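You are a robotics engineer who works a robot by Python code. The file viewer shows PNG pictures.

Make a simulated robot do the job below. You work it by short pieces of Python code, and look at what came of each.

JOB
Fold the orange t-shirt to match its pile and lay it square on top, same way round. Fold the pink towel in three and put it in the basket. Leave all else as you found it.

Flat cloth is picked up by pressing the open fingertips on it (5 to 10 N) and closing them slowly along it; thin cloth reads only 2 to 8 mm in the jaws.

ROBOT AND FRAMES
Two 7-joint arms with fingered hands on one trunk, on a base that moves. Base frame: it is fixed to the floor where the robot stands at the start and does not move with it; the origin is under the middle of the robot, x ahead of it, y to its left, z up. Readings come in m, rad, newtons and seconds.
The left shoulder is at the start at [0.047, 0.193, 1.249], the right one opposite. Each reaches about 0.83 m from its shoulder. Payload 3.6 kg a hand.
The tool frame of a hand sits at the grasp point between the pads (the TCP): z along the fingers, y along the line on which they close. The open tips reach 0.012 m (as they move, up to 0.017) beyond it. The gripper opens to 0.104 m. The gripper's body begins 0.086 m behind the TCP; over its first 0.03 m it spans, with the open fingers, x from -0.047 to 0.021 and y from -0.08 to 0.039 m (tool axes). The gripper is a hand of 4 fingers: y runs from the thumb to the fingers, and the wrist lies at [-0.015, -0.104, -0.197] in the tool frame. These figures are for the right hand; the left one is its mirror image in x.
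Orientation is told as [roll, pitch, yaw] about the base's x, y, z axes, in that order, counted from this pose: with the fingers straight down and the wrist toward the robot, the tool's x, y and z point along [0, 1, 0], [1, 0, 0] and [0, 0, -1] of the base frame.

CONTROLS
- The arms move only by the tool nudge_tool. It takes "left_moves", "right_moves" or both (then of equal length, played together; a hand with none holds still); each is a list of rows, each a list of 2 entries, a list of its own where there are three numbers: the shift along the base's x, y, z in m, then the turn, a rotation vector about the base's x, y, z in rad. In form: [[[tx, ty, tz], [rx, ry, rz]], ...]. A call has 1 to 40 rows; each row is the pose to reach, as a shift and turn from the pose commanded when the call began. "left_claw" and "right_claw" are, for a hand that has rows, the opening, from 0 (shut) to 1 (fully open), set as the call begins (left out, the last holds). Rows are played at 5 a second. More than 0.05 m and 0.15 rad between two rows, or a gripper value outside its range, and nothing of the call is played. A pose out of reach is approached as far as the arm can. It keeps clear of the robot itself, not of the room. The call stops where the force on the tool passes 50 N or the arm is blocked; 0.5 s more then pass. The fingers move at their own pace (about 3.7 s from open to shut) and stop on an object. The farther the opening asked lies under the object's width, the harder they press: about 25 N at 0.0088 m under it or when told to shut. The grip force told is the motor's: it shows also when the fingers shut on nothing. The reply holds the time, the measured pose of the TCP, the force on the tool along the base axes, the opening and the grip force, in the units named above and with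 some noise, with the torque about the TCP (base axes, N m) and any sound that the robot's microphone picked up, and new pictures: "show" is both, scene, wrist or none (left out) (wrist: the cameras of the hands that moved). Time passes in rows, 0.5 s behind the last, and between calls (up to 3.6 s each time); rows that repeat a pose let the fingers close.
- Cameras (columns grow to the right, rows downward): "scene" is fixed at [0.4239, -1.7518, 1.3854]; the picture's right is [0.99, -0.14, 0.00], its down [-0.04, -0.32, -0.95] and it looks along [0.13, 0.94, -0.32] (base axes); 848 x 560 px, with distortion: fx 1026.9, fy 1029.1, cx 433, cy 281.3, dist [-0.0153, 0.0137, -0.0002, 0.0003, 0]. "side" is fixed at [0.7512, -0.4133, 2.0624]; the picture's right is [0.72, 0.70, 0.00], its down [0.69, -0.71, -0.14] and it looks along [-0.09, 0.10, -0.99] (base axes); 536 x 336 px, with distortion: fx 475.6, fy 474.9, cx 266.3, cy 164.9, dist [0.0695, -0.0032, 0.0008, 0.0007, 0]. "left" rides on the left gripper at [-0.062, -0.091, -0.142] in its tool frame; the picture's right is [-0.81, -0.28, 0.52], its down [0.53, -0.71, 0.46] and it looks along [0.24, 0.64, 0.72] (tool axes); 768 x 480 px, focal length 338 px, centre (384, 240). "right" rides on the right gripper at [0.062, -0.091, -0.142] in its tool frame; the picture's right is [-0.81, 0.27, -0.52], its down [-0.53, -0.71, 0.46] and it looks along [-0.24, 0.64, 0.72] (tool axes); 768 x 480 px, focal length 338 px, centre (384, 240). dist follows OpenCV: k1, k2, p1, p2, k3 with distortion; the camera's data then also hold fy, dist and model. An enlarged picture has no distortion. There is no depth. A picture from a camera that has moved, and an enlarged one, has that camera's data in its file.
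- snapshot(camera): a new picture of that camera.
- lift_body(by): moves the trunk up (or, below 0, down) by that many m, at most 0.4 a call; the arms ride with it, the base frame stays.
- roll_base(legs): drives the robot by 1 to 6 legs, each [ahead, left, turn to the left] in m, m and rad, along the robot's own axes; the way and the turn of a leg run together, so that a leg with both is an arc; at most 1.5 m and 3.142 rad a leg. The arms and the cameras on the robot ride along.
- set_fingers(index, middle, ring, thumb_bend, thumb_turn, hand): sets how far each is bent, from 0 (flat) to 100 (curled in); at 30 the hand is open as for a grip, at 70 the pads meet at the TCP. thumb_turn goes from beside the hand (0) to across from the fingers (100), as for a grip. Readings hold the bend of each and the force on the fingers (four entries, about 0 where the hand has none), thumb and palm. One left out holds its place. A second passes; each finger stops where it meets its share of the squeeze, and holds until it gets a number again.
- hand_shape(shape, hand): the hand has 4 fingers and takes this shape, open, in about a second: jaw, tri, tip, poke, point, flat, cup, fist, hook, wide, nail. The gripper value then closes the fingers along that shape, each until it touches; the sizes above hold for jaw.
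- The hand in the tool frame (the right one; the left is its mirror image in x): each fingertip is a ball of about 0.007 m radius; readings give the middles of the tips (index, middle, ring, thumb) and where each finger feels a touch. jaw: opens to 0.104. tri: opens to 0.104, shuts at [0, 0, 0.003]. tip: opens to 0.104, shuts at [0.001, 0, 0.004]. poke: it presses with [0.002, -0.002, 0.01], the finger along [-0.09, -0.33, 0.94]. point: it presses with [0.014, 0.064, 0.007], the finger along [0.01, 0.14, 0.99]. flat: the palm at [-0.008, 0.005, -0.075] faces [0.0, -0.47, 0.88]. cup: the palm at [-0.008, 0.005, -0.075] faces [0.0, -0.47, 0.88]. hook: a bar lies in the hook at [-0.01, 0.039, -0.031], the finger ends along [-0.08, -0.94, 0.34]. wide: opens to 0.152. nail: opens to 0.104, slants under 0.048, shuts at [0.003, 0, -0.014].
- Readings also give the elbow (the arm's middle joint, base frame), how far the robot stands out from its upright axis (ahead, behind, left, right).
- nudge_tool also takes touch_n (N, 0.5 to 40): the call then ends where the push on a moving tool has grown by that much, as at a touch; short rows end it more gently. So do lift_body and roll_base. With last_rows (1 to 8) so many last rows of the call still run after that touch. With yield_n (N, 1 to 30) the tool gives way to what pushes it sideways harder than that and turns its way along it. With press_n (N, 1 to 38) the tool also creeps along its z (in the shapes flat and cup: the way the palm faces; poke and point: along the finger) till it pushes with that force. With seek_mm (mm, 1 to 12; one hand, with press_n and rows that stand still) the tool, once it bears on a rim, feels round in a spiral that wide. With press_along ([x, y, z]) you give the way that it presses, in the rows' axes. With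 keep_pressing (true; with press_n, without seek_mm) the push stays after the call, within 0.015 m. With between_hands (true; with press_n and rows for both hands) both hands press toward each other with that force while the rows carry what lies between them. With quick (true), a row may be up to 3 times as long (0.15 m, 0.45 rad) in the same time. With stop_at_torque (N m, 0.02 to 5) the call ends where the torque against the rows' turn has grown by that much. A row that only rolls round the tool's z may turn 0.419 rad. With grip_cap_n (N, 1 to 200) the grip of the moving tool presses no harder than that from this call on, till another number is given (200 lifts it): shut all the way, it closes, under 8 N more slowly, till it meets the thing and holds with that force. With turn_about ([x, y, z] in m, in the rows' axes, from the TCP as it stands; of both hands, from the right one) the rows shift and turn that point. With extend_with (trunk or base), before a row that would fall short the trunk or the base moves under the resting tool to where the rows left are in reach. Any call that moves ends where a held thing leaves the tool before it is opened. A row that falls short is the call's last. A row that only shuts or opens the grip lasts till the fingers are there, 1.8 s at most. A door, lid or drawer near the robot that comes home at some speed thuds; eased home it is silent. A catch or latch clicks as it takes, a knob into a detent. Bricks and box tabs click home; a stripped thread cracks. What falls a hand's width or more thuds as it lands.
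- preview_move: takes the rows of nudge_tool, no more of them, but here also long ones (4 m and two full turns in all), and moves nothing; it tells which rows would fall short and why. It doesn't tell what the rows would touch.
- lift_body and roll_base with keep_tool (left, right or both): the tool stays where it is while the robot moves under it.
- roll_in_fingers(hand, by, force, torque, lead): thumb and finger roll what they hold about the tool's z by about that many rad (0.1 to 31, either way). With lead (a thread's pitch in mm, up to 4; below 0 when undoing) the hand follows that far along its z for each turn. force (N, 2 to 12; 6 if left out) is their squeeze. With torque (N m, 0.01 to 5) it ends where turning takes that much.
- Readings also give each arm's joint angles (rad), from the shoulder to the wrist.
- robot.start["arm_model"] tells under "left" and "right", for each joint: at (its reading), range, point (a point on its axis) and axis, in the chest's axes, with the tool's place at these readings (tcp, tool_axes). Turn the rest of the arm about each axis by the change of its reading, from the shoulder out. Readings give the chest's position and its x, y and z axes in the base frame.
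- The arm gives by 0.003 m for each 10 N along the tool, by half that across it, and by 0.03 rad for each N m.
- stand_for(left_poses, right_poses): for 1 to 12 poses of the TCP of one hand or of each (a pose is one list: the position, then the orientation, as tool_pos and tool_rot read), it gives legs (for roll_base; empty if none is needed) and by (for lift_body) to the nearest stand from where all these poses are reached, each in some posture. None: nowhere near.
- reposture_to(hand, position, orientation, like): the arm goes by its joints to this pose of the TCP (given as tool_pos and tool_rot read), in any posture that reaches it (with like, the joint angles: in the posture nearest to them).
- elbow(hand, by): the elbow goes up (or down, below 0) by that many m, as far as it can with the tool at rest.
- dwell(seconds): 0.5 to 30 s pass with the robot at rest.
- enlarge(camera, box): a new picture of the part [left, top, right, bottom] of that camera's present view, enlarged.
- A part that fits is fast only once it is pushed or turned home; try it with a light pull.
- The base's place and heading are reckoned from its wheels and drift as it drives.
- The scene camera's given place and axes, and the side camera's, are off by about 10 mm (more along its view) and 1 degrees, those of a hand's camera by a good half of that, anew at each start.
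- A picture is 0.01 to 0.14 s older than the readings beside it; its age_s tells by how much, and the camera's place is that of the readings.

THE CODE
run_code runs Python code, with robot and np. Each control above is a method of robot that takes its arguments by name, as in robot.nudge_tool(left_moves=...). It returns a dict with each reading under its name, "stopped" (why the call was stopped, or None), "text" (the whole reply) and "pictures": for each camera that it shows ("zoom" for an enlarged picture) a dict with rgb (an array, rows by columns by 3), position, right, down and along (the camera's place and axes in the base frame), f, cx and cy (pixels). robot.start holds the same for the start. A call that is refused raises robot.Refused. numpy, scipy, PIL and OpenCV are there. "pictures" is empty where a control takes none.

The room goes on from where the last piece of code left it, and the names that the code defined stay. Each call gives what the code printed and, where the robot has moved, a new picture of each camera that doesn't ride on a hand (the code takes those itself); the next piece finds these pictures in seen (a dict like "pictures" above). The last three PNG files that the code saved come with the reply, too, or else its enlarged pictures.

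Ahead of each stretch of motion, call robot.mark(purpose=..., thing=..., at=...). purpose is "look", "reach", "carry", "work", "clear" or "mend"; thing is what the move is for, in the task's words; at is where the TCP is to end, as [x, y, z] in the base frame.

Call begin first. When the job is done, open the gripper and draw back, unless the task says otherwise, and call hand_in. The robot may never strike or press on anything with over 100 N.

Request:
begin()

```text
The code runs in /workdir/runs/start0.
t: 0.0
left_tool_pos: [0.5451, 0.0185, 1.0]
left_tool_rot: [0.0, -0.002, -0.005]
left_contact_force: [0.0, 0.0, 0.0]
left_torque: [0.0, 0.0, 0.0]
left_grip_width: 0.1035
left_finger_force: 0.0
left_shape: jaw
left_bend: [30.0, 30.0, 30.0, 30.0, 97.0]
left_finger forces: [0.0, 0.1, 0.0, 0.0, 0.1, 0.0]
left_fingertips: [[-0.006, 0.0578, 0.0032], [0.0111, 0.0592, 0.004], [0.0279, 0.06, -0.0004], [0.0002, -0.06, 0.0011]]
left_joint angles: [1.264, 0.284, -0.902, 1.761, 0.394, -1.698, 0.922]
left_elbow: [0.301, 0.258, 1.078]
right_tool_pos: [0.3878, -0.2912, 1.0156]
right_tool_rot: [0.0, 0.0, 0.0]
right_contact_force: [0.0, 0.0, 0.0]
right_torque: [0.0, 0.0, 0.0]
right_grip_width: 0.1037
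right_finger_force: 0.1
right_shape: jaw
right_bend: [30.0, 30.0, 30.0, 30.0, 97.0]
right_finger forces: [0.1, 0.1, 0.1, 0.0, 0.1, 0.0]
right_fingertips: [[0.0061, 0.0579, 0.0032], [-0.0115, 0.0595, 0.0038], [-0.0282, 0.0588, 0.0], [0.0004, -0.0588, 0.0023]]
right_joint angles: [0.199, 1.649, -0.045, 2.429, 0.904, -1.016, 1.087]
right_elbow: [0.079, -0.504, 1.268]
trunk travel left (down, up): [-0.475, 0.061]
robot x, y, heading: [-0.0029, 0.0019, -0.001]
stands out: [0.62, 0.26, 0.33, 0.57]
chest position: [0.028, 0.0, 1.2559]
chest axes: [[0.9415, 0.0, -0.337], [0.0, 1.0, 0.0], [0.337, 0.0, 0.9415]]
at 0 s; pictures: scene, side
```

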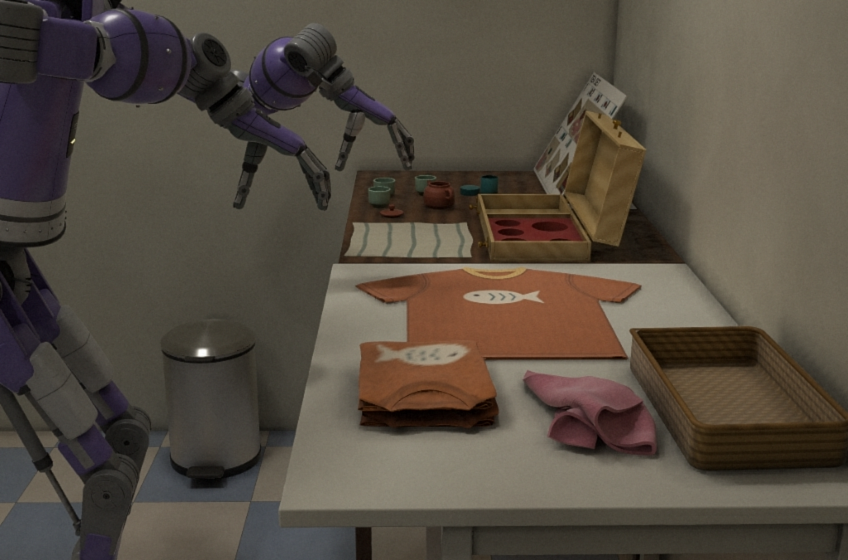

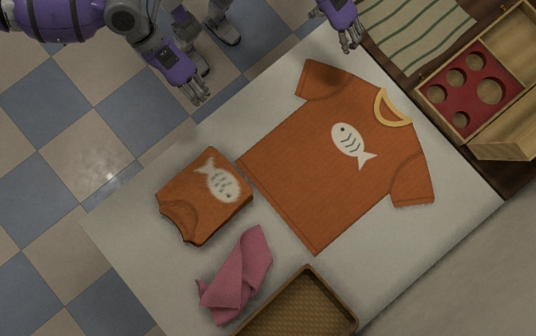

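```python
import numpy as np, cv2
from PIL import Image
print(robot.start.keys())
for k,v in robot.start['pictures'].items():
    print(k,{a:b for a,b in v.items() if a!='rgb'})
print(robot.start['arm_model'])
r=robot.enlarge(camera='side',box=[140,130,290,260]); Image.fromarray(r['pictures']['zoom']['rgb']).save('a.png'); print({a:b for a,b in r['pictures']['zoom'].items() if a!='rgb'}, r['pictures']['zoom']['rgb'].shape)
r=robot.enlarge(camera='scene',box=[340,320,520,440]); Image.fromarray(r['pictures']['zoom']['rgb']).save('b.png')
r=robot.enlarge(camera='scene',box=[500,350,680,470]); Image.fromarray(r['pictures']['zoom']['rgb']).save('c.png')
```

```text
dict_keys(['stopped', 'text', 't', 'left_tool_pos', 'left_tool_rot', 'left_contact_force', 'left_torque', 'left_grip_width', 'left_finger_force', 'left_shape', 'left_bend', 'left_finger forces', 'left_fingertips', 'left_joint angles', 'left_elbow', 'right_tool_pos', 'right_tool_rot', 'right_contact_force', 'right_torque', 'right_grip_width', 'right_finger_force', 'right_shape', 'right_bend', 'right_finger forces', 'right_fingertips', 'right_joint angles', 'right_elbow', 'trunk travel left (down, up)', 'robot x, y, heading', 'stands out', 'chest position', 'chest axes', 'pictures', 'arm_model'])
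scene {'position': array([ 0.4239, -1.7518,  1.3854]), 'right': array([ 0.9907, -0.1362,  0.    ]), 'down': array([-0.0435, -0.3168, -0.9475]), 'along': array([ 0.129 ,  0.9387, -0.3197]), 'f': 1026.9, 'cx': 433.0, 'cy': 281.3, 'fy': 1029.1, 'dist': array([-0.0153,  0.0137, -0.0002,  0.0003,  0.    ]), 'model': 'radial', 'age_s': 0.046}
right {'position': array([ 0.2968, -0.2285,  1.1588]), 'right': array([ 0.2769, -0.8099,  0.5171]), 'down': array([-0.7121, -0.5343, -0.4555]), 'along': array([ 0.6453, -0.2421, -0.7246]), 'f': 337.9, 'cx': 384.0, 'cy': 240.0, 'age_s': 0.037}
left {'position': array([ 0.4531, -0.0432,  1.1424]), 'right': array([-0.2771, -0.8091, -0.5182]), 'down': array([-0.7109,  0.5355, -0.456 ]), 'along': array([ 0.6464,  0.242 , -0.7236]), 'f': 337.9, 'cx': 384.0, 'cy': 240.0, 'age_s': 0.039}
side {'position': array([ 0.7512, -0.4133,  2.0624]), 'right': array([0.7181, 0.6959, 0.    ]), 'down': array([ 0.6895, -0.7115, -0.1352]), 'along': array([-0.0941,  0.0971, -0.9908]), 'f': 475.6, 'cx': 266.3, 'cy': 164.9, 'fy': 474.9, 'dist': array([ 0.0695, -0.0032,  0.0008,  0.0007,  0.    ]), 'model': 'radial', 'age_s': 0.05}
{'left': {'at': [1.26414, 0.28484, -0.90164, 1.76051, 0.39479, -1.69838, 0.92153], 'range': [[-1.15192, 2.96706], [-0.40143, 2.56563], [-2.56563, 2.56563], [0.03491, 2.51327], [-2.86234, 2.86234], [-2.00713, 2.00713], [-3.00197, 3.00197]], 'point': [[0.02, 0.1246, 0.0], [0.02, 0.1926, 0.0], [0.1056, 0.2189, -0.0271], [0.317, 0.2583, -0.0751], [0.3655, 0.1892, -0.028], [0.4082, 0.0341, 0.0837], [0.4542, 0.0339, 0.0536]], 'axis': [[0.0, -1.0, 0.0], [0.3019, 0.0, 0.9533], [-0.9149, -0.2811, 0.2897], [-0.0706, -0.5954, -0.8004], [-0.2178, 0.7922, -0.5701], [-0.4395, -0.6012, -0.6674], [-0.8366, 0.0035, 0.5478]], 'slides': [False, False, False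, False, False, False, False], 'tcp': [0.5731, 0.0185, -0.0666], 'tool_axes': [[0.0053, 1.0, 0.0017], [0.941, -0.0056, 0.3385], [0.3385, -0.0002, -0.941]]}, 'right': {'at': [0.19862, 1.65003, -0.04468, 2.42932, 0.90478, -1.01613, 1.08647], 'range': [[-1.15192, 2.96706], [-0.40143, 2.56563], [-2.56563, 2.56563], [0.03491, 2.51327], [-2.86234, 2.86234], [-2.00713, 2.00713], [-3.00197, 3.00197]], 'point': [[0.02, -0.1246, 0.0], [0.02, -0.1926, 0.0], [0.0185, -0.2859, 0.0073], [0.0439, -0.5037, 0.0287], [0.1261, -0.4535, 0.0374], [0.2548, -0.3062, 0.0455], [0.3008, -0.3062, 0.0153]], 'axis': [[0.0, -1.0, 0.0], [-0.9803, 0.0, -0.1973], [-0.0156, -0.9969, 0.0776], [-0.1527, 0.0791, 0.9851], [0.6576, 0.7522, 0.0416], [0.4857, -0.4655, 0.7399], [0.8359, -0.0003, -0.5489]], 'slides': [False, False, False, False, False, False, False], 'tcp': [0.4197, -0.2912, -0.1049], 'tool_axes': [[0.0002, 1.0, -0.0003], [0.9414, -0.0001, 0.3373], [0.3373, -0.0003, -0.9414]]}}
{'position': array([ 0.7512, -0.4133,  2.0624]), 'right': array([0.7181, 0.6959, 0.    ]), 'down': array([ 0.6895, -0.7115, -0.1352]), 'along': array([-0.0941,  0.0971, -0.9908]), 'f': 1215.1, 'cx': 398.2, 'cy': 89.2, 'age_s': 0.05} (332, 536, 3)
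at 0 s; pictures: a.png, b.png, c.png
```

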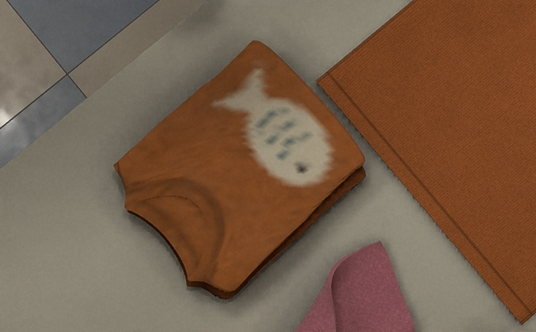

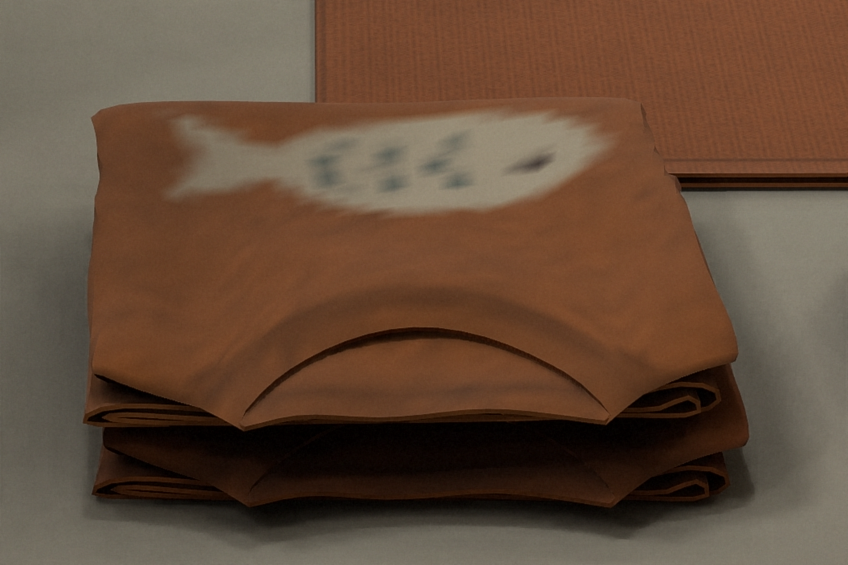

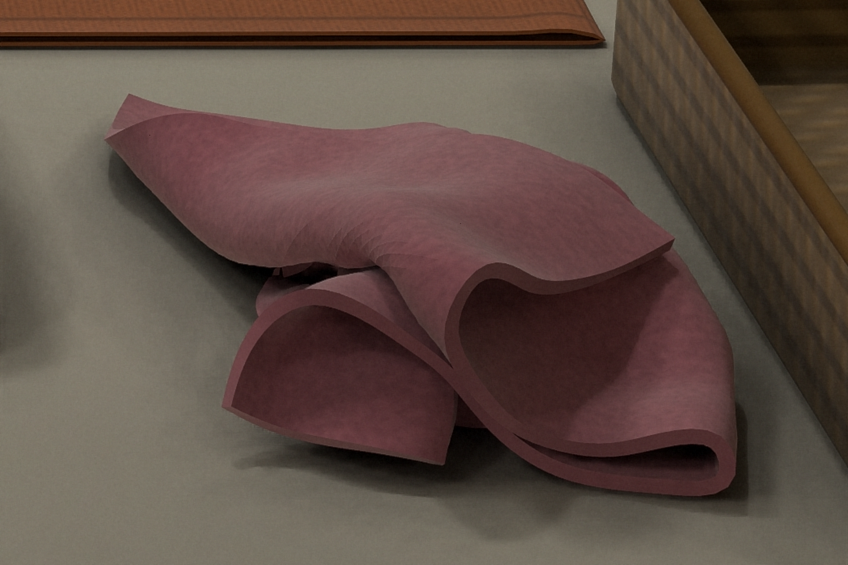

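```python
P0=robot.start['pictures']
Image.fromarray(P0['left']['rgb']).save('a.png');Image.fromarray(P0['right']['rgb']).save('b.png')
r=robot.enlarge(camera='side',box=[215,40,455,270]); Image.fromarray(r['pictures']['zoom']['rgb']).resize((1072,int(r['pictures']['zoom']['rgb'].shape[0]*1072/r['pictures']['zoom']['rgb'].shape[1]))).save('c.png'); print({a:b for a,b in r['pictures']['zoom'].items() if a!='rgb'}, r['pictures']['zoom']['rgb'].shape)
```

```text
{'position': array([ 0.7512, -0.4133,  2.0624]), 'right': array([0.7181, 0.6959, 0.    ]), 'down': array([ 0.6895, -0.7115, -0.1352]), 'along': array([-0.0941,  0.0971, -0.9908]), 'f': 688.3, 'cx': 170.0, 'cy': 180.1, 'age_s': 0.05} (332, 536, 3)
at 0 s; pictures: a.png, b.png, c.png
```

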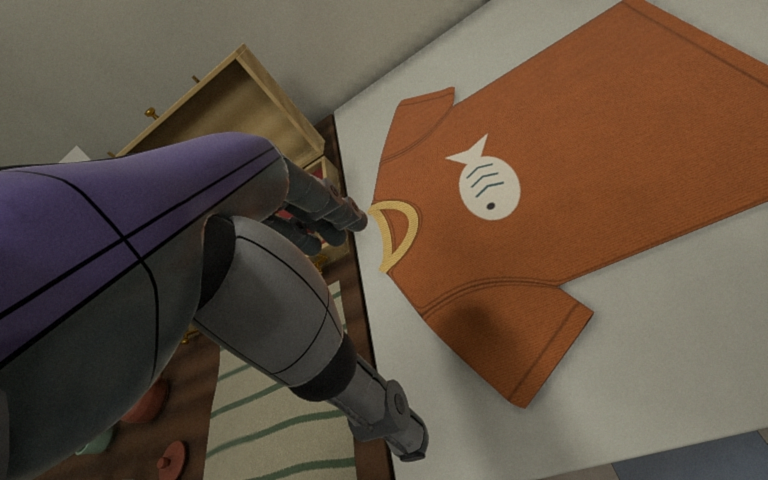

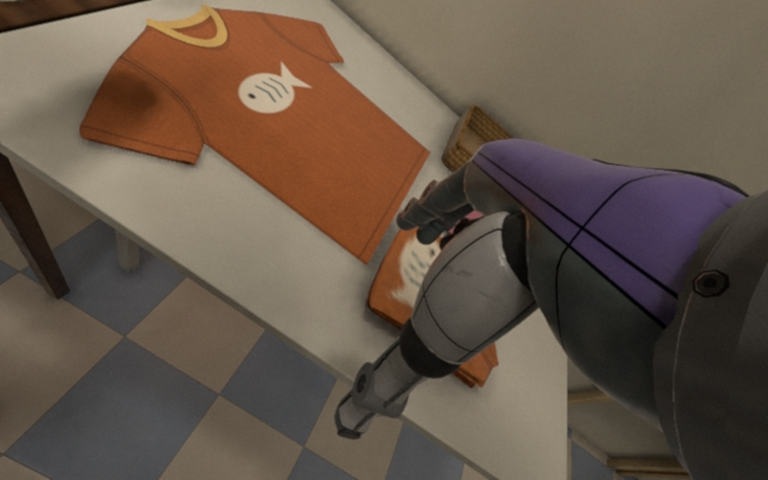

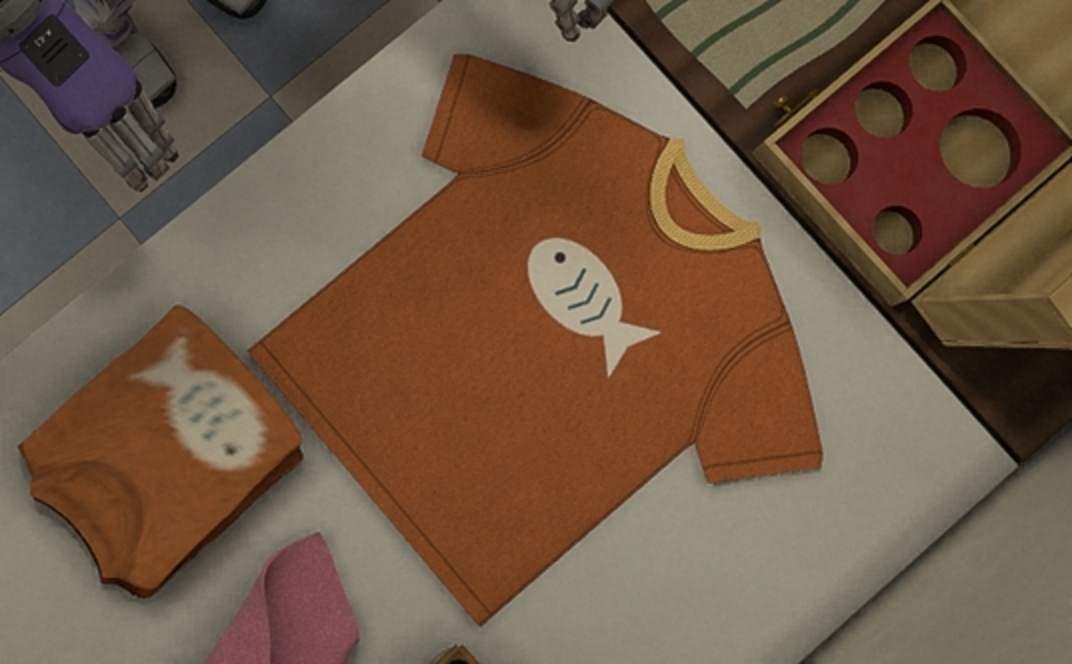

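```python
def ray(cam,u,v):
    f=cam['f'];fy=cam.get('fy',f)
    K=np.array([[f,0,cam['cx']],[0,fy,cam['cy']],[0,0,1.]])
    d=np.array(cam.get('dist',np.zeros(5)),float)
    p=cv2.undistortPoints(np.array([[[u,v]]],float),K,d)[0,0]
    r=p[0]*np.array(cam['right'])+p[1]*np.array(cam['down'])+np.array(cam['along'])
    return np.array(cam['position']),r/np.linalg.norm(r)
def onz(cam,u,v,z):
    o,d=ray(cam,u,v);return o+d*(z-o[2])/d[2]
def tri(*obs):
    A=np.zeros((3,3));b=np.zeros(3);R=[]
    for c,u,v in obs:
        o,d=ray(c,u,v);M=np.eye(3)-np.outer(d,d);A+=M;b+=M@o;R.append((o,M))
    p=np.linalg.solve(A,b)
    return p,[round(float(np.linalg.norm(M@(p-o))),4) for o,M in R]
def proj(cam,P):
    P=np.asarray(P,float).reshape(-1,3)-np.array(cam['position'])
    z=P@np.array(cam['along']);x=P@np.array(cam['right'])/z;y=P@np.array(cam['down'])/z
    k1,k2,p1,p2,k3=cam.get('dist',np.zeros(5));r2=x*x+y*y
    s=1+k1*r2+k2*r2**2+k3*r2**3
    xd=x*s+2*p1*x*y+p2*(r2+2*x*x);yd=y*s+p1*(r2+2*y*y)+2*p2*x*y
    return np.stack([cam['f']*xd+cam['cx'],cam.get('fy',cam['f'])*yd+cam['cy']],1)
S,D,L,Rr=P0['scene'],P0['side'],P0['left'],P0['right']
np.set_printoptions(precision=4,suppress=True)
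print('hem near',tri((D,237,161),(Rr,366,263)))
print('hem far',tri((S,627,358),(D,315,255),(Rr,430,152)))
print('sleeve near top',tri((S,356,286),(D,307,59),(Rr,80,133),(L,525,408)))
print('sleeve far top',tri((S,641,285),(D,434,203),(L,401,101)))
print('table corner NL',tri((S,333,264),(D,326,23)))
print('table corner FL',tri((S,686,264),(D,505,200),(L,334,111)))
print('fish eye',tri((S,476,296),(D,343,129),(L,491,206),(Rr,251,96)))
r=robot.enlarge(camera='scene',box=[352,385,432,438]); Image.fromarray(r['pictures']['zoom']['rgb']).point(lambda v:min(255,int(255*(v/255)**0.6))).save('a.png')
r=robot.enlarge(camera='scene',box=[425,385,505,438]); Image.fromarray(r['pictures']['zoom']['rgb']).point(lambda v:min(255,int(255*(v/255)**0.6))).save('b.png')
r=robot.enlarge(camera='scene',box=[340,240,660,380]); Image.fromarray(r['pictures']['zoom']['rgb']).save('c.png')
```

```text
hem near (array([ 0.5667, -0.337 ,  0.796 ]), [0.0006, 0.0006])
hem far (array([ 0.8986, -0.3756,  0.7845]), [0.0093, 0.0107, 0.0029])
sleeve near top (array([0.5133, 0.0049, 0.7874]), [0.0119, 0.0091, 0.004, 0.0073])
sleeve far top (array([ 1.03  , -0.0552,  0.7868]), [0.0084, 0.01, 0.0042])
table corner NL (array([0.4808, 0.1108, 0.7968]), [0.0081, 0.0081])
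table corner FL (array([1.1616, 0.0756, 0.7838]), [0.0135, 0.0164, 0.0085])
fish eye (array([ 0.7214, -0.0733,  0.7853]), [0.0096, 0.0102, 0.0014, 0.002])
at 0 s; pictures: a.png, b.png, c.png
```

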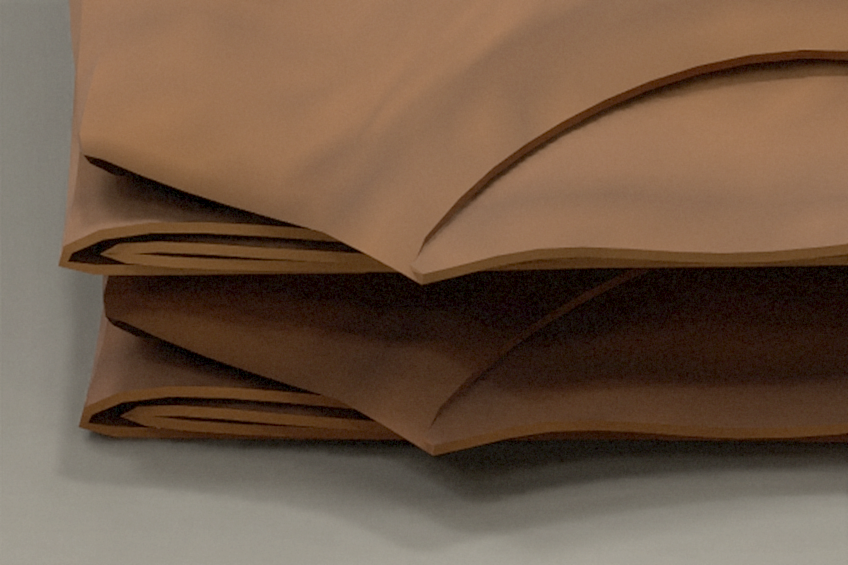

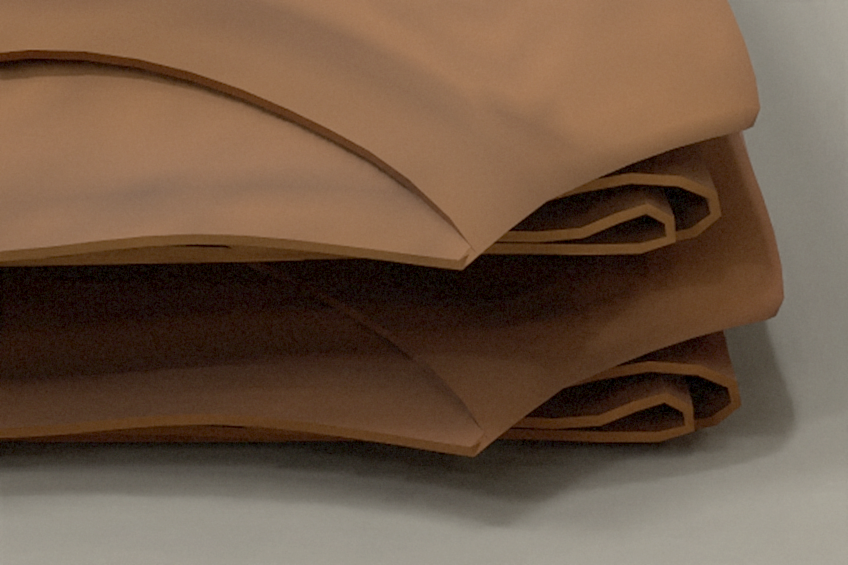

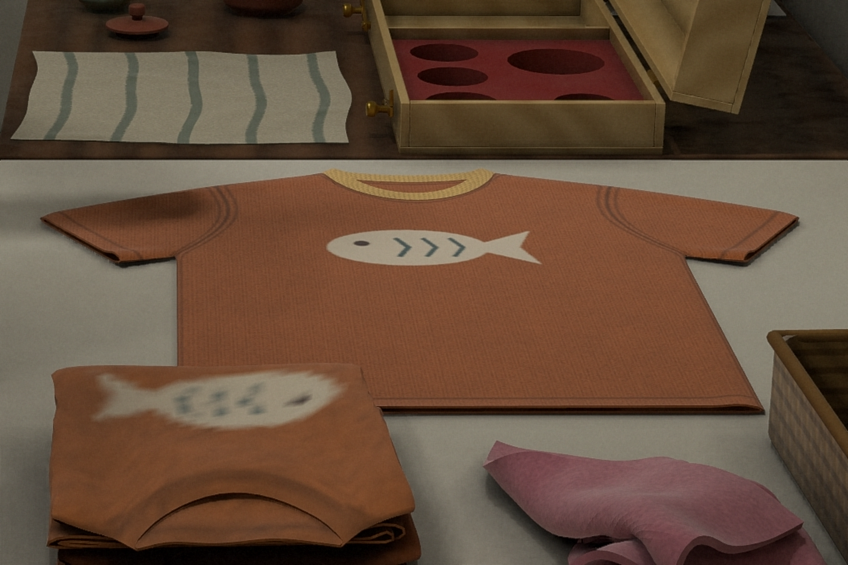

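```python
def ortho(cam,z,x0=0.42,x1=1.22,y0=-0.98,y1=0.16,res=0.001,grid=True):
    # picture: right = -y, up = +x  (as the robot sees it)
    ys=np.arange(y1,y0,-res);xs=np.arange(x1,x0,-res)
    Y,X=np.meshgrid(ys,xs)
    uv=proj(cam,np.stack([X.ravel(),Y.ravel(),np.full(X.size,z)],1)).astype(np.float32)
    zz=(np.stack([X.ravel(),Y.ravel(),np.full(X.size,z)],1)-cam['position'])@cam['along']
    uv[zz<0.01]=-10
    im=cv2.remap(cam['rgb'],uv[:,0].reshape(X.shape),uv[:,1].reshape(X.shape),cv2.INTER_CUBIC)
    im=(255*(im/255.)**0.75).astype(np.uint8)
    if grid:
        ov=im.copy()
        for x in np.arange(np.ceil(x0*20)/20,x1,0.05):
            r=int(round((x1-x)/res));cv2.line(ov,(0,r),(im.shape[1],r),(0,255,255),1)
        for y in np.arange(np.ceil(y0*20)/20,y1,0.05):
            c=int(round((y1-y)/res));cv2.line(ov,(c,0),(c,im.shape[0]),(0,255,255),1)
        im=cv2.addWeighted(im,0.8,ov,0.2,0)
        for x in np.arange(np.ceil(x0*20)/20,x1,0.05):
            r=int(round((x1-x)/res));cv2.putText(im,'%.2f'%x,(2,r-2),0,0.38,(255,255,0),1)
        for y in np.arange(np.ceil(y0*20)/20,y1,0.05):
            c=int(round((y1-y)/res));cv2.putText(im,'%.2f'%y,(c-15,10),0,0.35,(255,255,0),1)
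    return im
def save(im,n): Image.fromarray(im).save(n)
save(ortho(D,0.787),'a.png');save(ortho(S,0.787),'b.png')
save(np.vstack([ortho(L,0.787,x0=0.45,x1=1.1,y0=-0.45),ortho(Rr,0.787,x0=0.45,x1=1.1,y0=-0.45)]),'c.png')
```

```text
at 0 s; pictures: a.png, b.png, c.png
```

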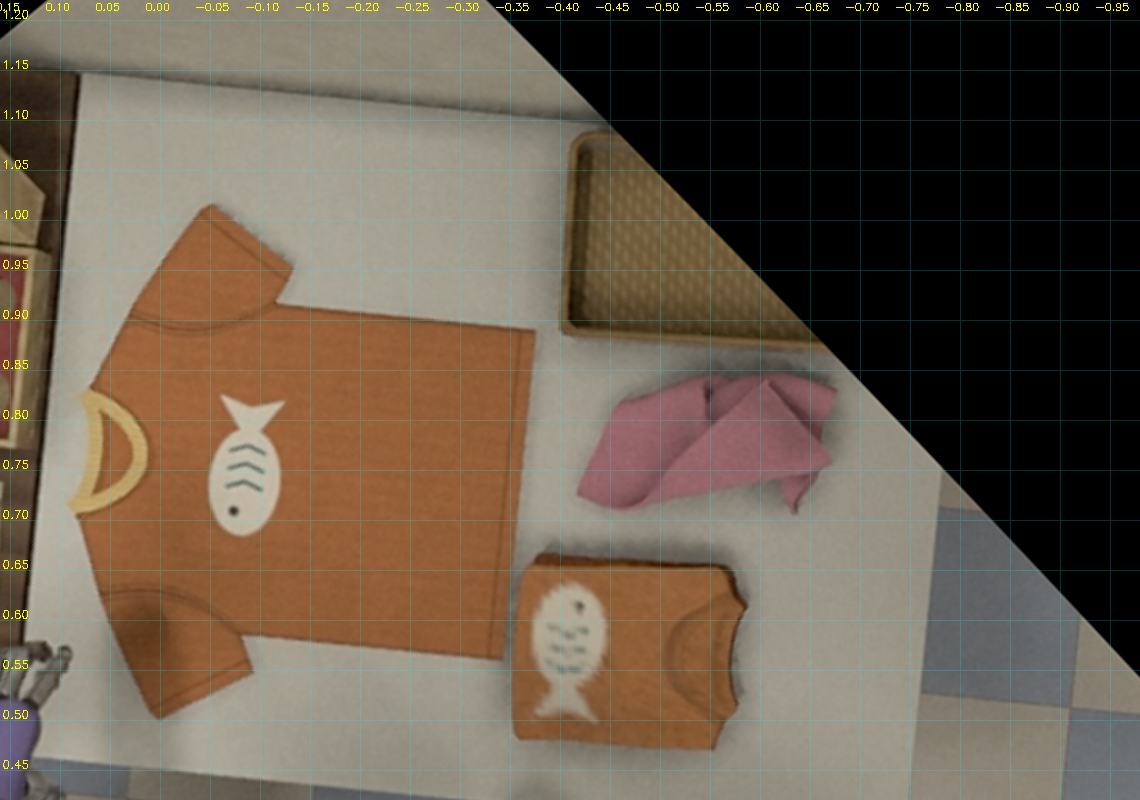

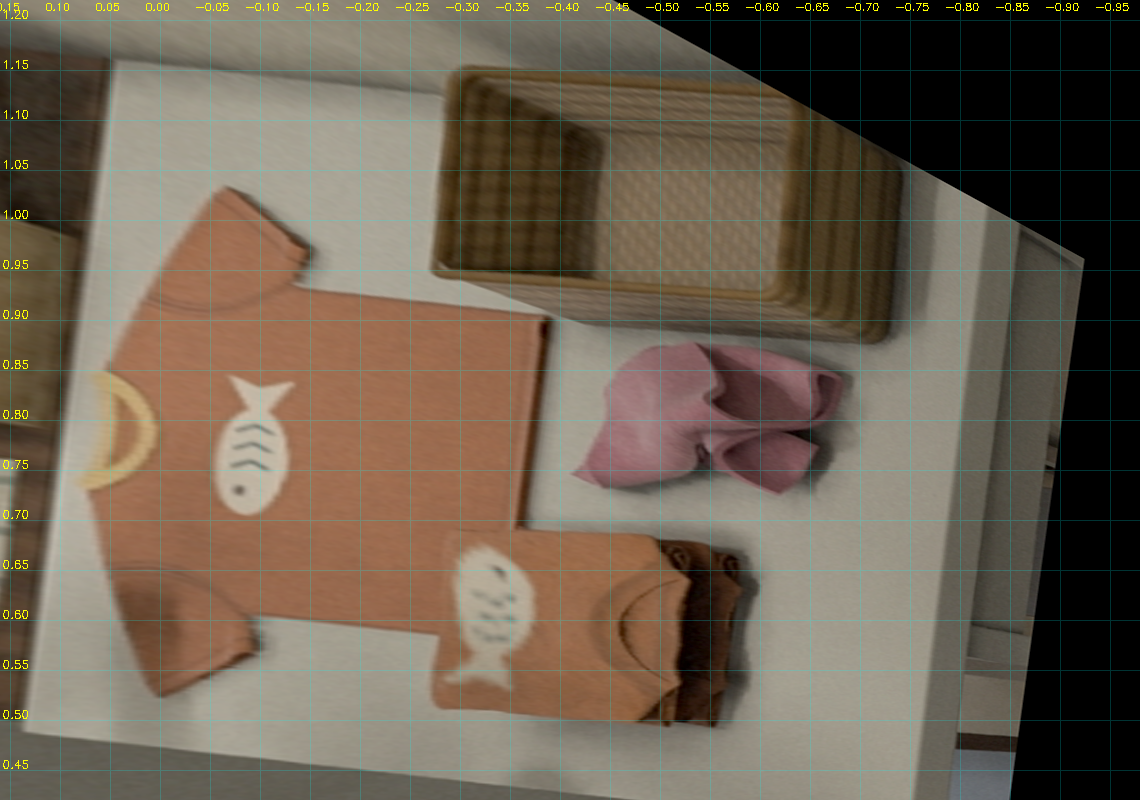

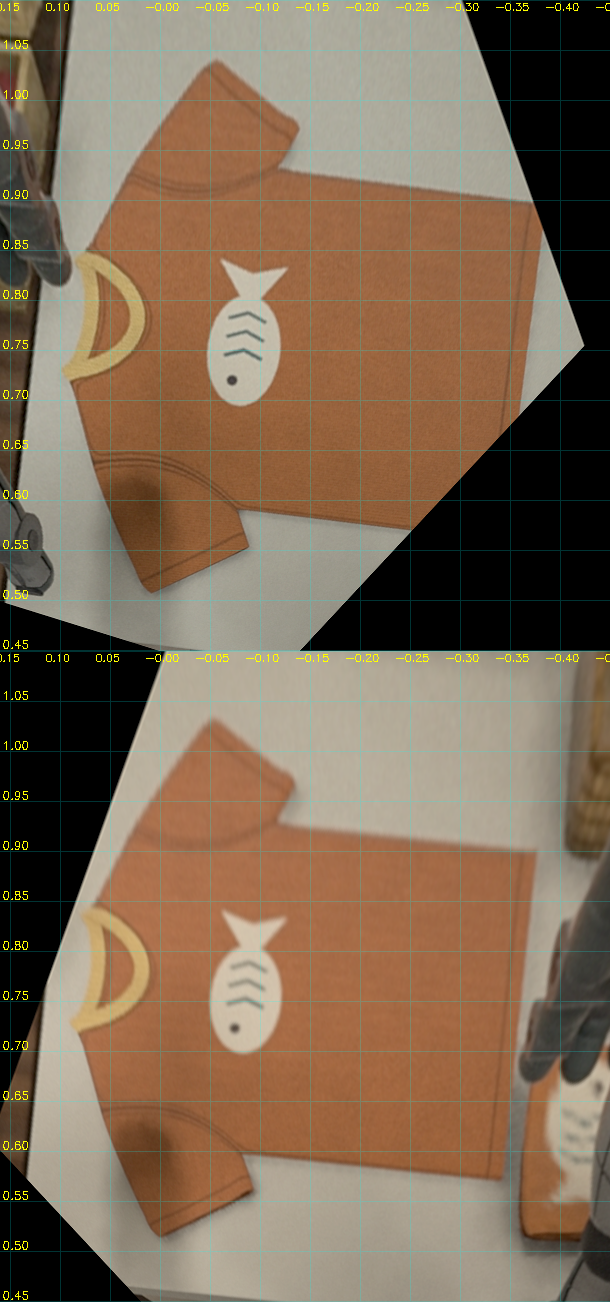

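```python
from scipy.optimize import least_squares
from scipy.spatial.transform import Rotation as Rot
names=['eye','tt','tb','nt','nb','na','ft','fb','fa','hn','hf','FL','NL']
ob={'D':{'eye':(233.5,511),'tt':(221,394),'tb':(286,401),'nt':(158,719),'nb':(253,672),'na':(242,635),'ft':(212,204),'fb':(294,267),'fa':(276,303),'hn':(502,660),'hf':(536,331),'FL':(80,73)},
'S':{'eye':(239,490),'tt':(229,376),'tb':(295,383),'nt':(160,697),'nb':(258,650),'na':(250,615),'ft':(225,186),'fb':(308,250),'fa':(294,286),'hf':(547,316),'FL':(113,59)},
'L':{'eye':(232,380),'tt':(220,259),'tb':(289,267),'nt':(150,593),'nb':(249,546),'na':(239,509),'ft':(216,59),'fb':(299,127),'fa':(279,169)},
'R':{'eye':(234.5,378),'tt':(222,260),'tb':(287,267),'nt':(159,587),'nb':(254,540),'na':(243,503),'ft':(213,68),'fb':(296,133),'fa':(277,174),'hn':(502,530),'hf':(537,201)}}
cams={'D':D,'S':S,'L':L,'R':Rr}
obs=[]
for c,o in ob.items():
    x1=1.22 if c in 'DS' else 1.1
    for n,(cc,rr) in o.items():
        obs.append((c,n,proj(cams[c],[x1-rr*.001,0.16-cc*.001,0.787])[0]))
obs.append(('L','FL',np.array([334,111.])))
names=names[:-1]
def adj(cam,p):
    c=dict(cam);R=Rot.from_rotvec(p[3:]).as_matrix()
    c['position']=cam['position']+p[:3]
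    for k in('right','down','along'):c[k]=R@cam[k]
    return c
def unpack(v):
    cs={c:adj(cams[c],v[6*i:6*i+6]) for i,c in enumerate('DSLR')}
    z=v[24];pts={n:np.array([v[25+2*i],v[26+2*i],z-(0.005 if n=='FL' else 0 if n in('eye','tt','tb') else 0.002)]) for i,n in enumerate(names)}
    return cs,pts
def res(v):
    cs,pts=unpack(v);r=[]
    for c,n,uv in obs: r+=list((proj(cs[c],pts[n])[0]-uv)/(0.7 if c=='D' else 1.2))
    for i,c in enumerate('DSLR'):
        s=1 if c in 'DS' else 0.55
        r+=list(v[6*i:6*i+3]/(0.007*s))+list(v[6*i+3:6*i+6]/(0.011*s))
    return np.array(r)
v0=np.zeros(25+2*len(names));v0[24]=0.787
for i,n in enumerate(names): v0[25+2*i:27+2*i]=[1.22-ob['D'][n][1]*.001,0.16-ob['D'][n][0]*.001]
sol=least_squares(res,v0,loss='soft_l1');cs,pts=unpack(sol.x)
print(sol.x[:24].reshape(4,6),np.sqrt(np.mean(sol.fun**2)))
cov=np.linalg.inv(sol.jac.T@sol.jac);print('sd z,x,y',np.sqrt(np.diag(cov))[24:27])
for n in names:print(n,pts[n])
corr={'side':sol.x[0:6],'scene':sol.x[6:12]}
Dc,Sc=cs['D'],cs['S']
zt=sol.x[24]-0.005
save(ortho(Dc,zt+0.003),'a.png');save(ortho(Sc,zt+0.003),'b.png')
```

```text
[[ 0.0011  0.0009  0.0006  0.0008 -0.0029 -0.006 ]
 [-0.003   0.0007  0.0011  0.0021 -0.0042  0.008 ]
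 [ 0.0055 -0.0035 -0.0053 -0.0025  0.0049  0.013 ]
 [-0.0036  0.0025  0.0035  0.0014  0.0019 -0.0008]] 0.452687851029013
sd z,x,y [0.0057 0.0054 0.0047]
eye [ 0.7158 -0.0724  0.7923]
tt [ 0.8319 -0.0599  0.7923]
tb [ 0.8249 -0.1255  0.7923]
nt [0.5089 0.0045 0.7903]
nb [ 0.5558 -0.091   0.7903]
na [ 0.5919 -0.0805  0.7903]
ft [ 1.023  -0.0519  0.7903]
fb [ 0.9597 -0.1337  0.7903]
fa [ 0.9231 -0.1154  0.7903]
hn [ 0.5655 -0.3391  0.7903]
hf [ 0.8941 -0.3749  0.7903]
FL [1.1557 0.0789 0.7873]
at 0 s; pictures: a.png, b.png
```

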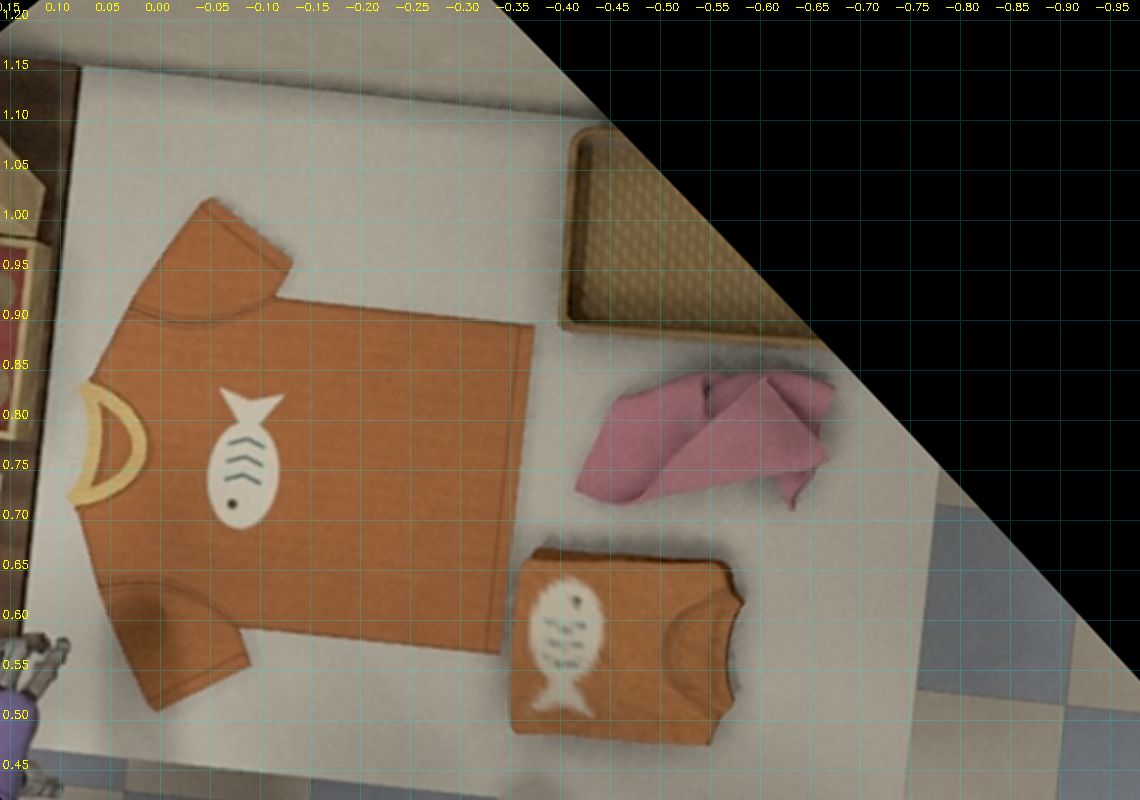

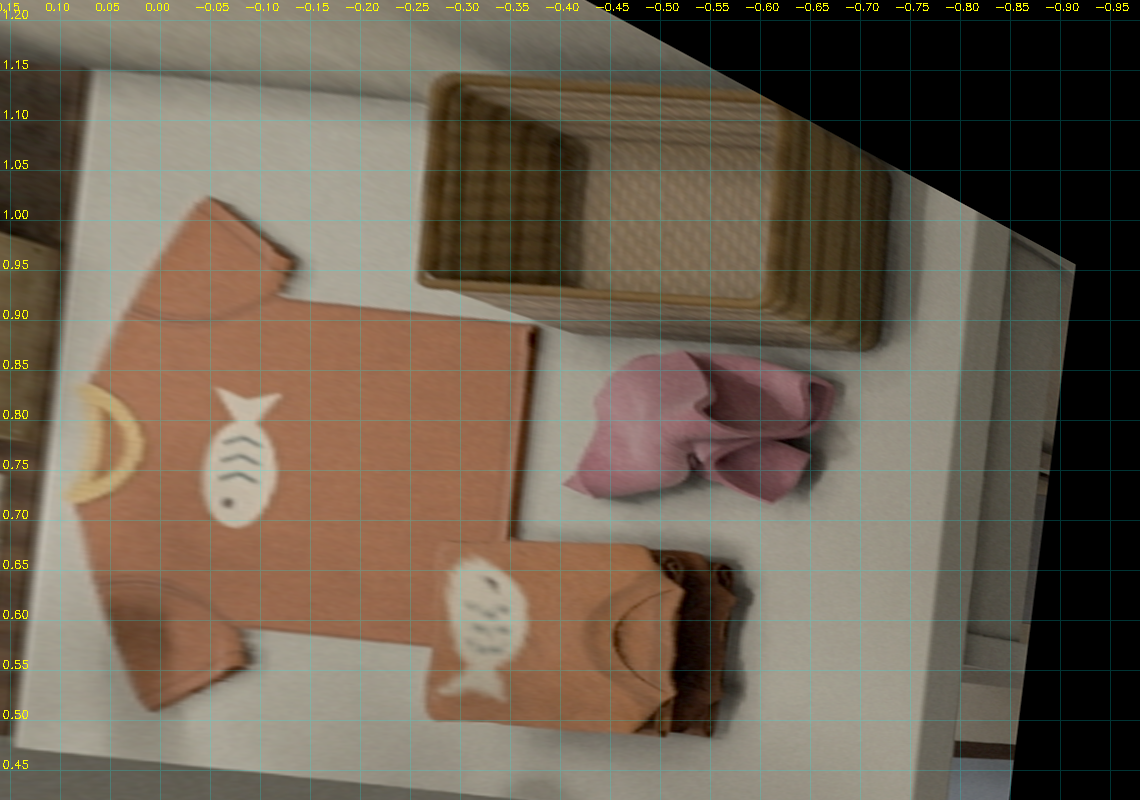

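```python
def zs(u,v): # pixel of pile zoom (scene) -> scene px
    return 340+u*180/848, 320+(v-282.5)*180/848+60
def zd(u,v):
    return 266.3+(u-398.2)*475.6/1215.1,164.9+(v-89.2)*475.6/1215.1
Dn=dict(Dc);Dn['dist']=np.zeros(5);Dn['fy']=Dn['f']
for n,a,b in [('collar near',(245,428),(126,209)),('collar far',(608,422),(188,286)),('eye',(532,162),(302,168)),('fold near',(95,112),(256,41)),('fold far',(640,101),(364,163)),('sh near',(94,374),(116,166)),('sh far',(736,355),(232,290))]:
    print(n,tri((Sc,*zs(*a)),(Dn,*zd(*b))))
for u,v in [(93,495),(250,505),(610,505),(728,490),(747,440)]: print('low',onz(Sc,*zs(u,v),0.792))
print('basket rim NL',tri((Sc,631,329),(Dc,308,264)),'FL',tri((Sc,762,328),(Dc,359,321)))
def ony(cam,u,v,y):
    o,d=ray(cam,u,v);return o+d*(y-o[1])/d[1]
print('knee L',ony(Sc,150,430,0.12),'knee R',ony(Sc,138,490,-0.12),'belly',ony(Sc,68,230,0),'chest',ony(Sc,82,100,0),'hip',ony(Sc,35,270,0))
print('table NR',onz(Sc,280,511,0.787),'NL',onz(Sc,333,264,0.787), 'apron',ony(Sc,470,553,-0.72))
for LP,RP in [([[0.86,0.03,0.79,0,0,-0.1]],[[0.815,-0.34,0.79,0,0,-0.1]]),([[0.86,0.03,0.79,0,0,-0.1],[0.88,0.06,1.16,0,0,-0.1],[0.51,0.07,0.81,0,-0.6,-0.05]],[[0.815,-0.34,0.79,0,0,-0.1],[0.86,-0.31,1.16,0,0,-0.1],[0.49,-0.3,0.81,0,-0.6,-0.05]])]:
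    r=robot.stand_for(left_poses=LP,right_poses=RP);print(r['text'] if r else r)
```

```text
collar near (array([ 0.5232, -0.57  ,  0.8169]), [0.0001, 0.0001])
collar far (array([ 0.6223, -0.5806,  0.8178]), [0.0016, 0.0016])
eye (array([ 0.6243, -0.4158,  0.8256]), [0.0001, 0.0001])
fold near (array([ 0.497 , -0.3547,  0.8232]), [0.0008, 0.0008])
fold far (array([ 0.6659, -0.3683,  0.8244]), [0.0005, 0.0005])
sh near (array([ 0.485 , -0.5455,  0.8234]), [0.0008, 0.0008])
sh far (array([ 0.66  , -0.5526,  0.8229]), [0.0009, 0.0009])
low [ 0.4827 -0.5552  0.792 ]
low [ 0.5248 -0.5663  0.792 ]
low [ 0.622  -0.5781  0.792 ]
low [ 0.6556 -0.573   0.792 ]
low [ 0.6666 -0.543   0.792 ]
basket rim NL (array([ 0.8894, -0.4003,  0.8461]), [0.0002, 0.0002]) FL (array([ 1.0778, -0.4155,  0.8439]), [0.0056, 0.0056])
knee L [0.1064 0.12   0.4701] knee R [ 0.1169 -0.12    0.4737] belly [0.0213 0.     0.9123] chest [0.0666 0.     1.1319] hip [-0.0409  0.      0.8431]
table NR [ 0.383 -0.745  0.787] NL [0.4742 0.153  0.787 ] apron [ 0.6008 -0.72    0.6997]
legs: [[0.225, 0.0, 0.0]]
by: -0.2
legs: [[0.3, -0.075, 0.0]]
by: 0.0
at 0 s; pictures: scene, side
```

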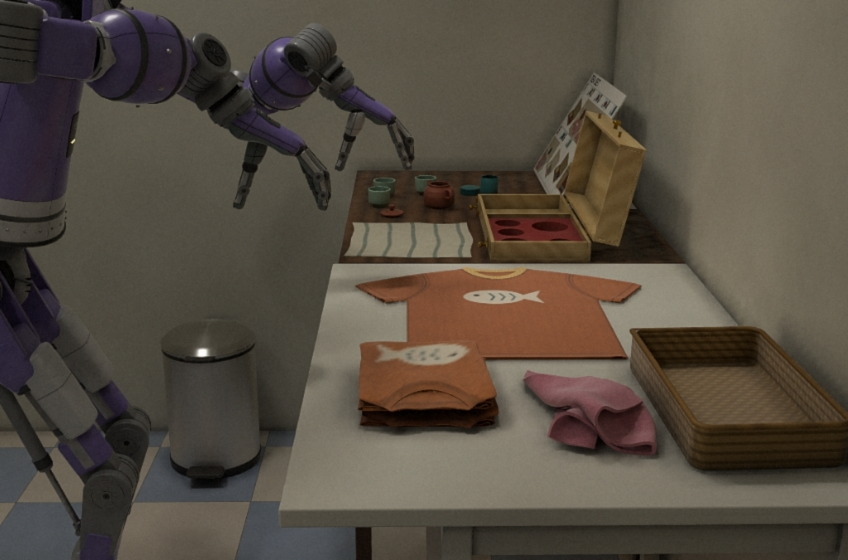

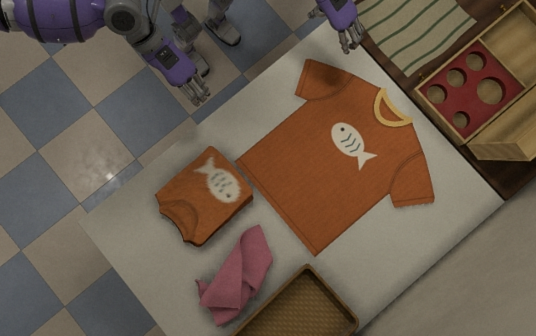

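```python
AM=robot.start['arm_model']
R0=np.array([[0,1,0],[1,0,0],[0,0,-1.]]).T
def Rt(rpy): return Rot.from_euler('xyz',rpy).as_matrix()@R0
def fk(h,q):
    m=AM[h];R=np.eye(3);t=np.zeros(3);P=[]
    for i in range(7):
        a=np.array(m['axis'][i]);p=np.array(m['point'][i]);P.append(R@p+t)
        Ri=Rot.from_rotvec(a/np.linalg.norm(a)*(q[i]-m['at'][i])).as_matrix()
        t=R@(p-Ri@p)+t;R=R@Ri
    return R@np.array(m['tcp'])+t,R@np.array(m['tool_axes']).T,np.array(P)
C0=np.array(robot.start['chest position']);CA0=np.array(robot.start['chest axes']).T
def chest(bx,by,hd,dz=0):
    Rz=Rot.from_euler('z',hd).as_matrix()
    return np.array([bx,by,dz])+Rz@(C0-np.array([-0.003,0.002,0])),Rz@CA0
def ik(h,p,R,ch,q0):
    lo,hi=np.array(AM[h]['range']).T;c,A=ch
    pl=A.T@(np.array(p)-c);Rl=A.T@R
    def f(q):
        t,Q,_=fk(h,q)
        return np.r_[(t-pl)*10,Rot.from_matrix(Q@Rl.T).as_rotvec()*2,0.02*(q-q0),0.05*((q-(lo+hi)/2)/((hi-lo)/2))**3]
    s=least_squares(f,np.clip(q0,lo+.01,hi-.01),bounds=(lo,hi))
    q=s.x;t,Q,P=fk(h,q)
    return q,np.linalg.norm(t-pl),np.min(np.minimum(q-lo,hi-q)),P@A.T+c
for h in('left','right'):
    t,Q,P=fk(h,AM[h]['at']);print(CA0@t+C0,P@CA0.T+C0)
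def chk(h,poses,ch,q0=None):
    q=np.array(AM[h]['at']) if q0 is None else np.array(q0)
    for ps in poses:
        q,e,m,P=ik(h,ps[:3],Rt(ps[3:]),ch,q)
        print(h[0],np.round(ps,2),'err %.3f marg %.2f'%(e,m),np.round(q,2),'elb',np.round(P[3],2),'wr',np.round(P[5],2))
LP=[[0.86,0.03,0.79,0,0,-0.1],[0.88,0.06,1.16,0,-0.4,-0.1],[0.7,0.07,0.98,0,-0.5,-0.1],[0.51,0.07,0.81,0,-0.5,-0.08]]
RP=[[0.815,-0.34,0.79,0,0,-0.1],[0.86,-0.31,1.16,0,-0.4,-0.1],[0.68,-0.3,0.98,0,-0.5,-0.1],[0.49,-0.3,0.81,0,-0.5,-0.08]]
for b in[(0.22,-0.11,-0.09,0),(0.26,-0.11,-0.09,0),(0.2,-0.11,-0.09,-0.08)]:
    print(b);chk('left',LP,chest(*b));chk('right',RP,chest(*b))
```

```text
[0.5451 0.0185 1.0001] [[0.0468 0.1246 1.2492]
 [0.0468 0.1926 1.2492]
 [0.1183 0.2189 1.1948]
 [0.3011 0.2583 1.0784]
 [0.3627 0.1892 1.1064]
 [0.4405 0.0341 1.1971]
 [0.4737 0.0339 1.1533]]
[ 0.3878 -0.2912  1.0157] [[ 0.0468 -0.1246  1.2492]
 [ 0.0468 -0.1926  1.2492]
 [ 0.0479 -0.2859  1.2565]
 [ 0.079  -0.5037  1.2681]
 [ 0.1593 -0.4535  1.2486]
 [ 0.2832 -0.3062  1.2129]
 [ 0.3164 -0.3062  1.1689]]
(0.22, -0.11, -0.09, 0)
l [ 0.86  0.03  0.79  0.    0.   -0.1 ] err 0.000 marg 0.88 [ 1.08  0.48 -0.9   1.12  0.5  -0.85  0.59] elb [0.5  0.18 1.05] wr [0.76 0.06 0.99]
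l [ 0.88  0.06  1.16  0.   -0.4  -0.1 ] err 0.000 marg 0.75 [ 1.5   0.83 -0.82  1.77  0.67 -1.24  0.71] elb [0.52 0.27 1.18] wr [0.71 0.09 1.3 ]
l [ 0.7   0.07  0.98  0.   -0.5  -0.1 ] err 0.000 marg 0.12 [ 0.73  1.23 -0.89  2.4  -0.12 -1.07  1.41] elb [0.38 0.35 1.14] wr [0.52 0.1  1.1 ]
l [ 0.51  0.07  0.81  0.   -0.5  -0.08] err 0.000 marg 0.29 [ 0.04  1.08 -1.08  2.22 -1.13 -1.15  1.9 ] elb [0.27 0.34 1.08] wr [0.33 0.1  0.93]
r [ 0.82 -0.34  0.79  0.    0.   -0.1 ] err 0.000 marg 0.82 [ 1.    0.42 -0.79  1.2   0.37 -0.94  0.61] elb [ 0.44 -0.43  1.03] wr [ 0.71 -0.34  0.99]
r [ 0.86 -0.31  1.16  0.   -0.4  -0.1 ] err 0.000 marg 0.62 [ 1.53  0.57 -0.85  1.71  0.48 -1.39  0.81] elb [ 0.5  -0.48  1.16] wr [ 0.69 -0.31  1.3 ]
r [ 0.68 -0.3   0.98  0.   -0.5  -0.1 ] err 0.000 marg 0.15 [ 0.77  0.85 -0.89  2.36 -0.17 -1.33  1.19] elb [ 0.34 -0.54  1.05] wr [ 0.49 -0.3   1.1 ]
r [ 0.49 -0.3   0.81  0.   -0.5  -0.08] err 0.000 marg 0.30 [ 0.08  0.94 -1.07  2.22 -1.09 -1.14  1.73] elb [ 0.19 -0.54  1.05] wr [ 0.3  -0.3   0.93]
(0.26, -0.11, -0.09, 0)
l [ 0.86  0.03  0.79  0.    0.   -0.1 ] err 0.000 marg 0.98 [ 0.99  0.58 -0.91  1.35  0.44 -0.92  0.71] elb [0.52 0.21 1.04] wr [0.76 0.06 0.99]
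l [ 0.88  0.06  1.16  0.   -0.4  -0.1 ] err 0.000 marg 0.57 [ 1.47  0.93 -0.82  1.95  0.68 -1.29  0.81] elb [0.54 0.29 1.18] wr [0.71 0.09 1.3 ]
l [ 0.7   0.07  0.98  0.   -0.5  -0.1 ] err 0.001 marg 0.00 [ 0.72  1.31 -1.    2.51 -0.23 -1.13  1.53] elb [0.41 0.36 1.16] wr [0.52 0.1  1.1 ]
l [ 0.51  0.07  0.81  0.   -0.5  -0.08] err 0.000 marg 0.28 [ 0.    1.09 -1.19  2.23 -1.24 -1.25  1.95] elb [0.3  0.34 1.09] wr [0.33 0.1  0.93]
r [ 0.82 -0.34  0.79  0.    0.   -0.1 ] err 0.000 marg 0.91 [ 0.89  0.51 -0.77  1.42  0.33 -1.01  0.69] elb [ 0.44 -0.46  1.02] wr [ 0.71 -0.34  0.99]
r [ 0.86 -0.31  1.16  0.   -0.4  -0.1 ] err 0.000 marg 0.55 [ 1.52  0.67 -0.88  1.9   0.51 -1.46  0.9 ] elb [ 0.52 -0.5   1.17] wr [ 0.69 -0.31  1.3 ]
r [ 0.68 -0.3   0.98  0.   -0.5  -0.1 ] err 0.000 marg 0.03 [ 0.71  0.93 -0.94  2.49 -0.24 -1.39  1.25] elb [ 0.36 -0.55  1.06] wr [ 0.49 -0.3   1.1 ]
r [ 0.49 -0.3   0.81  0.   -0.5  -0.08] err 0.000 marg 0.28 [ 0.01  0.98 -1.15  2.23 -1.21 -1.21  1.8 ] elb [ 0.22 -0.55  1.06] wr [ 0.3  -0.3   0.93]
(0.2, -0.11, -0.09, -0.08)
l [ 0.86  0.03  0.79  0.    0.   -0.1 ] err 0.000 marg 0.92 [ 1.19  0.52 -0.87  1.23  0.58 -1.03  0.55] elb [0.5  0.19 1.  ] wr [0.76 0.06 0.99]
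l [ 0.88  0.06  1.16  0.   -0.4  -0.1 ] err 0.000 marg 0.70 [ 1.73  0.76 -0.85  1.59  0.79 -1.31  0.61] elb [0.52 0.25 1.14] wr [0.71 0.09 1.3 ]
l [ 0.7   0.07  0.98  0.   -0.5  -0.1 ] err 0.000 marg 0.07 [ 1.11  1.29 -0.98  2.45  0.21 -1.14  1.32] elb [0.38 0.36 1.1 ] wr [0.52 0.1  1.1 ]
l [ 0.51  0.07  0.81  0.   -0.5  -0.08] err 0.000 marg 0.01 [ 0.24  1.26 -1.2   2.5  -0.95 -1.28  1.79] elb [0.29 0.36 1.05] wr [0.33 0.1  0.93]
r [ 0.82 -0.34  0.79  0.    0.   -0.1 ] err 0.000 marg 0.86 [ 1.13  0.46 -0.8   1.31  0.47 -1.12  0.61] elb [ 0.44 -0.45  0.98] wr [ 0.71 -0.34  0.99]
r [ 0.86 -0.31  1.16  0.   -0.4  -0.1 ] err 0.000 marg 0.60 [ 1.78  0.52 -0.91  1.53  0.62 -1.41  0.75] elb [ 0.5  -0.47  1.15] wr [ 0.69 -0.31  1.3 ]
r [ 0.68 -0.3   0.98  0.   -0.5  -0.1 ] err 0.000 marg 0.10 [ 1.21  0.92 -1.06  2.41  0.13 -1.48  1.26] elb [ 0.38 -0.56  1.04] wr [ 0.49 -0.3   1.1 ]
r [ 0.49 -0.3   0.81  0.   -0.5  -0.08] err 0.000 marg 0.02 [ 0.29  1.07 -1.19  2.49 -0.89 -1.32  1.58] elb [ 0.21 -0.57  0.99] wr [ 0.3  -0.3   0.93]
at 0 s; pictures: none, as the robot has not moved
```

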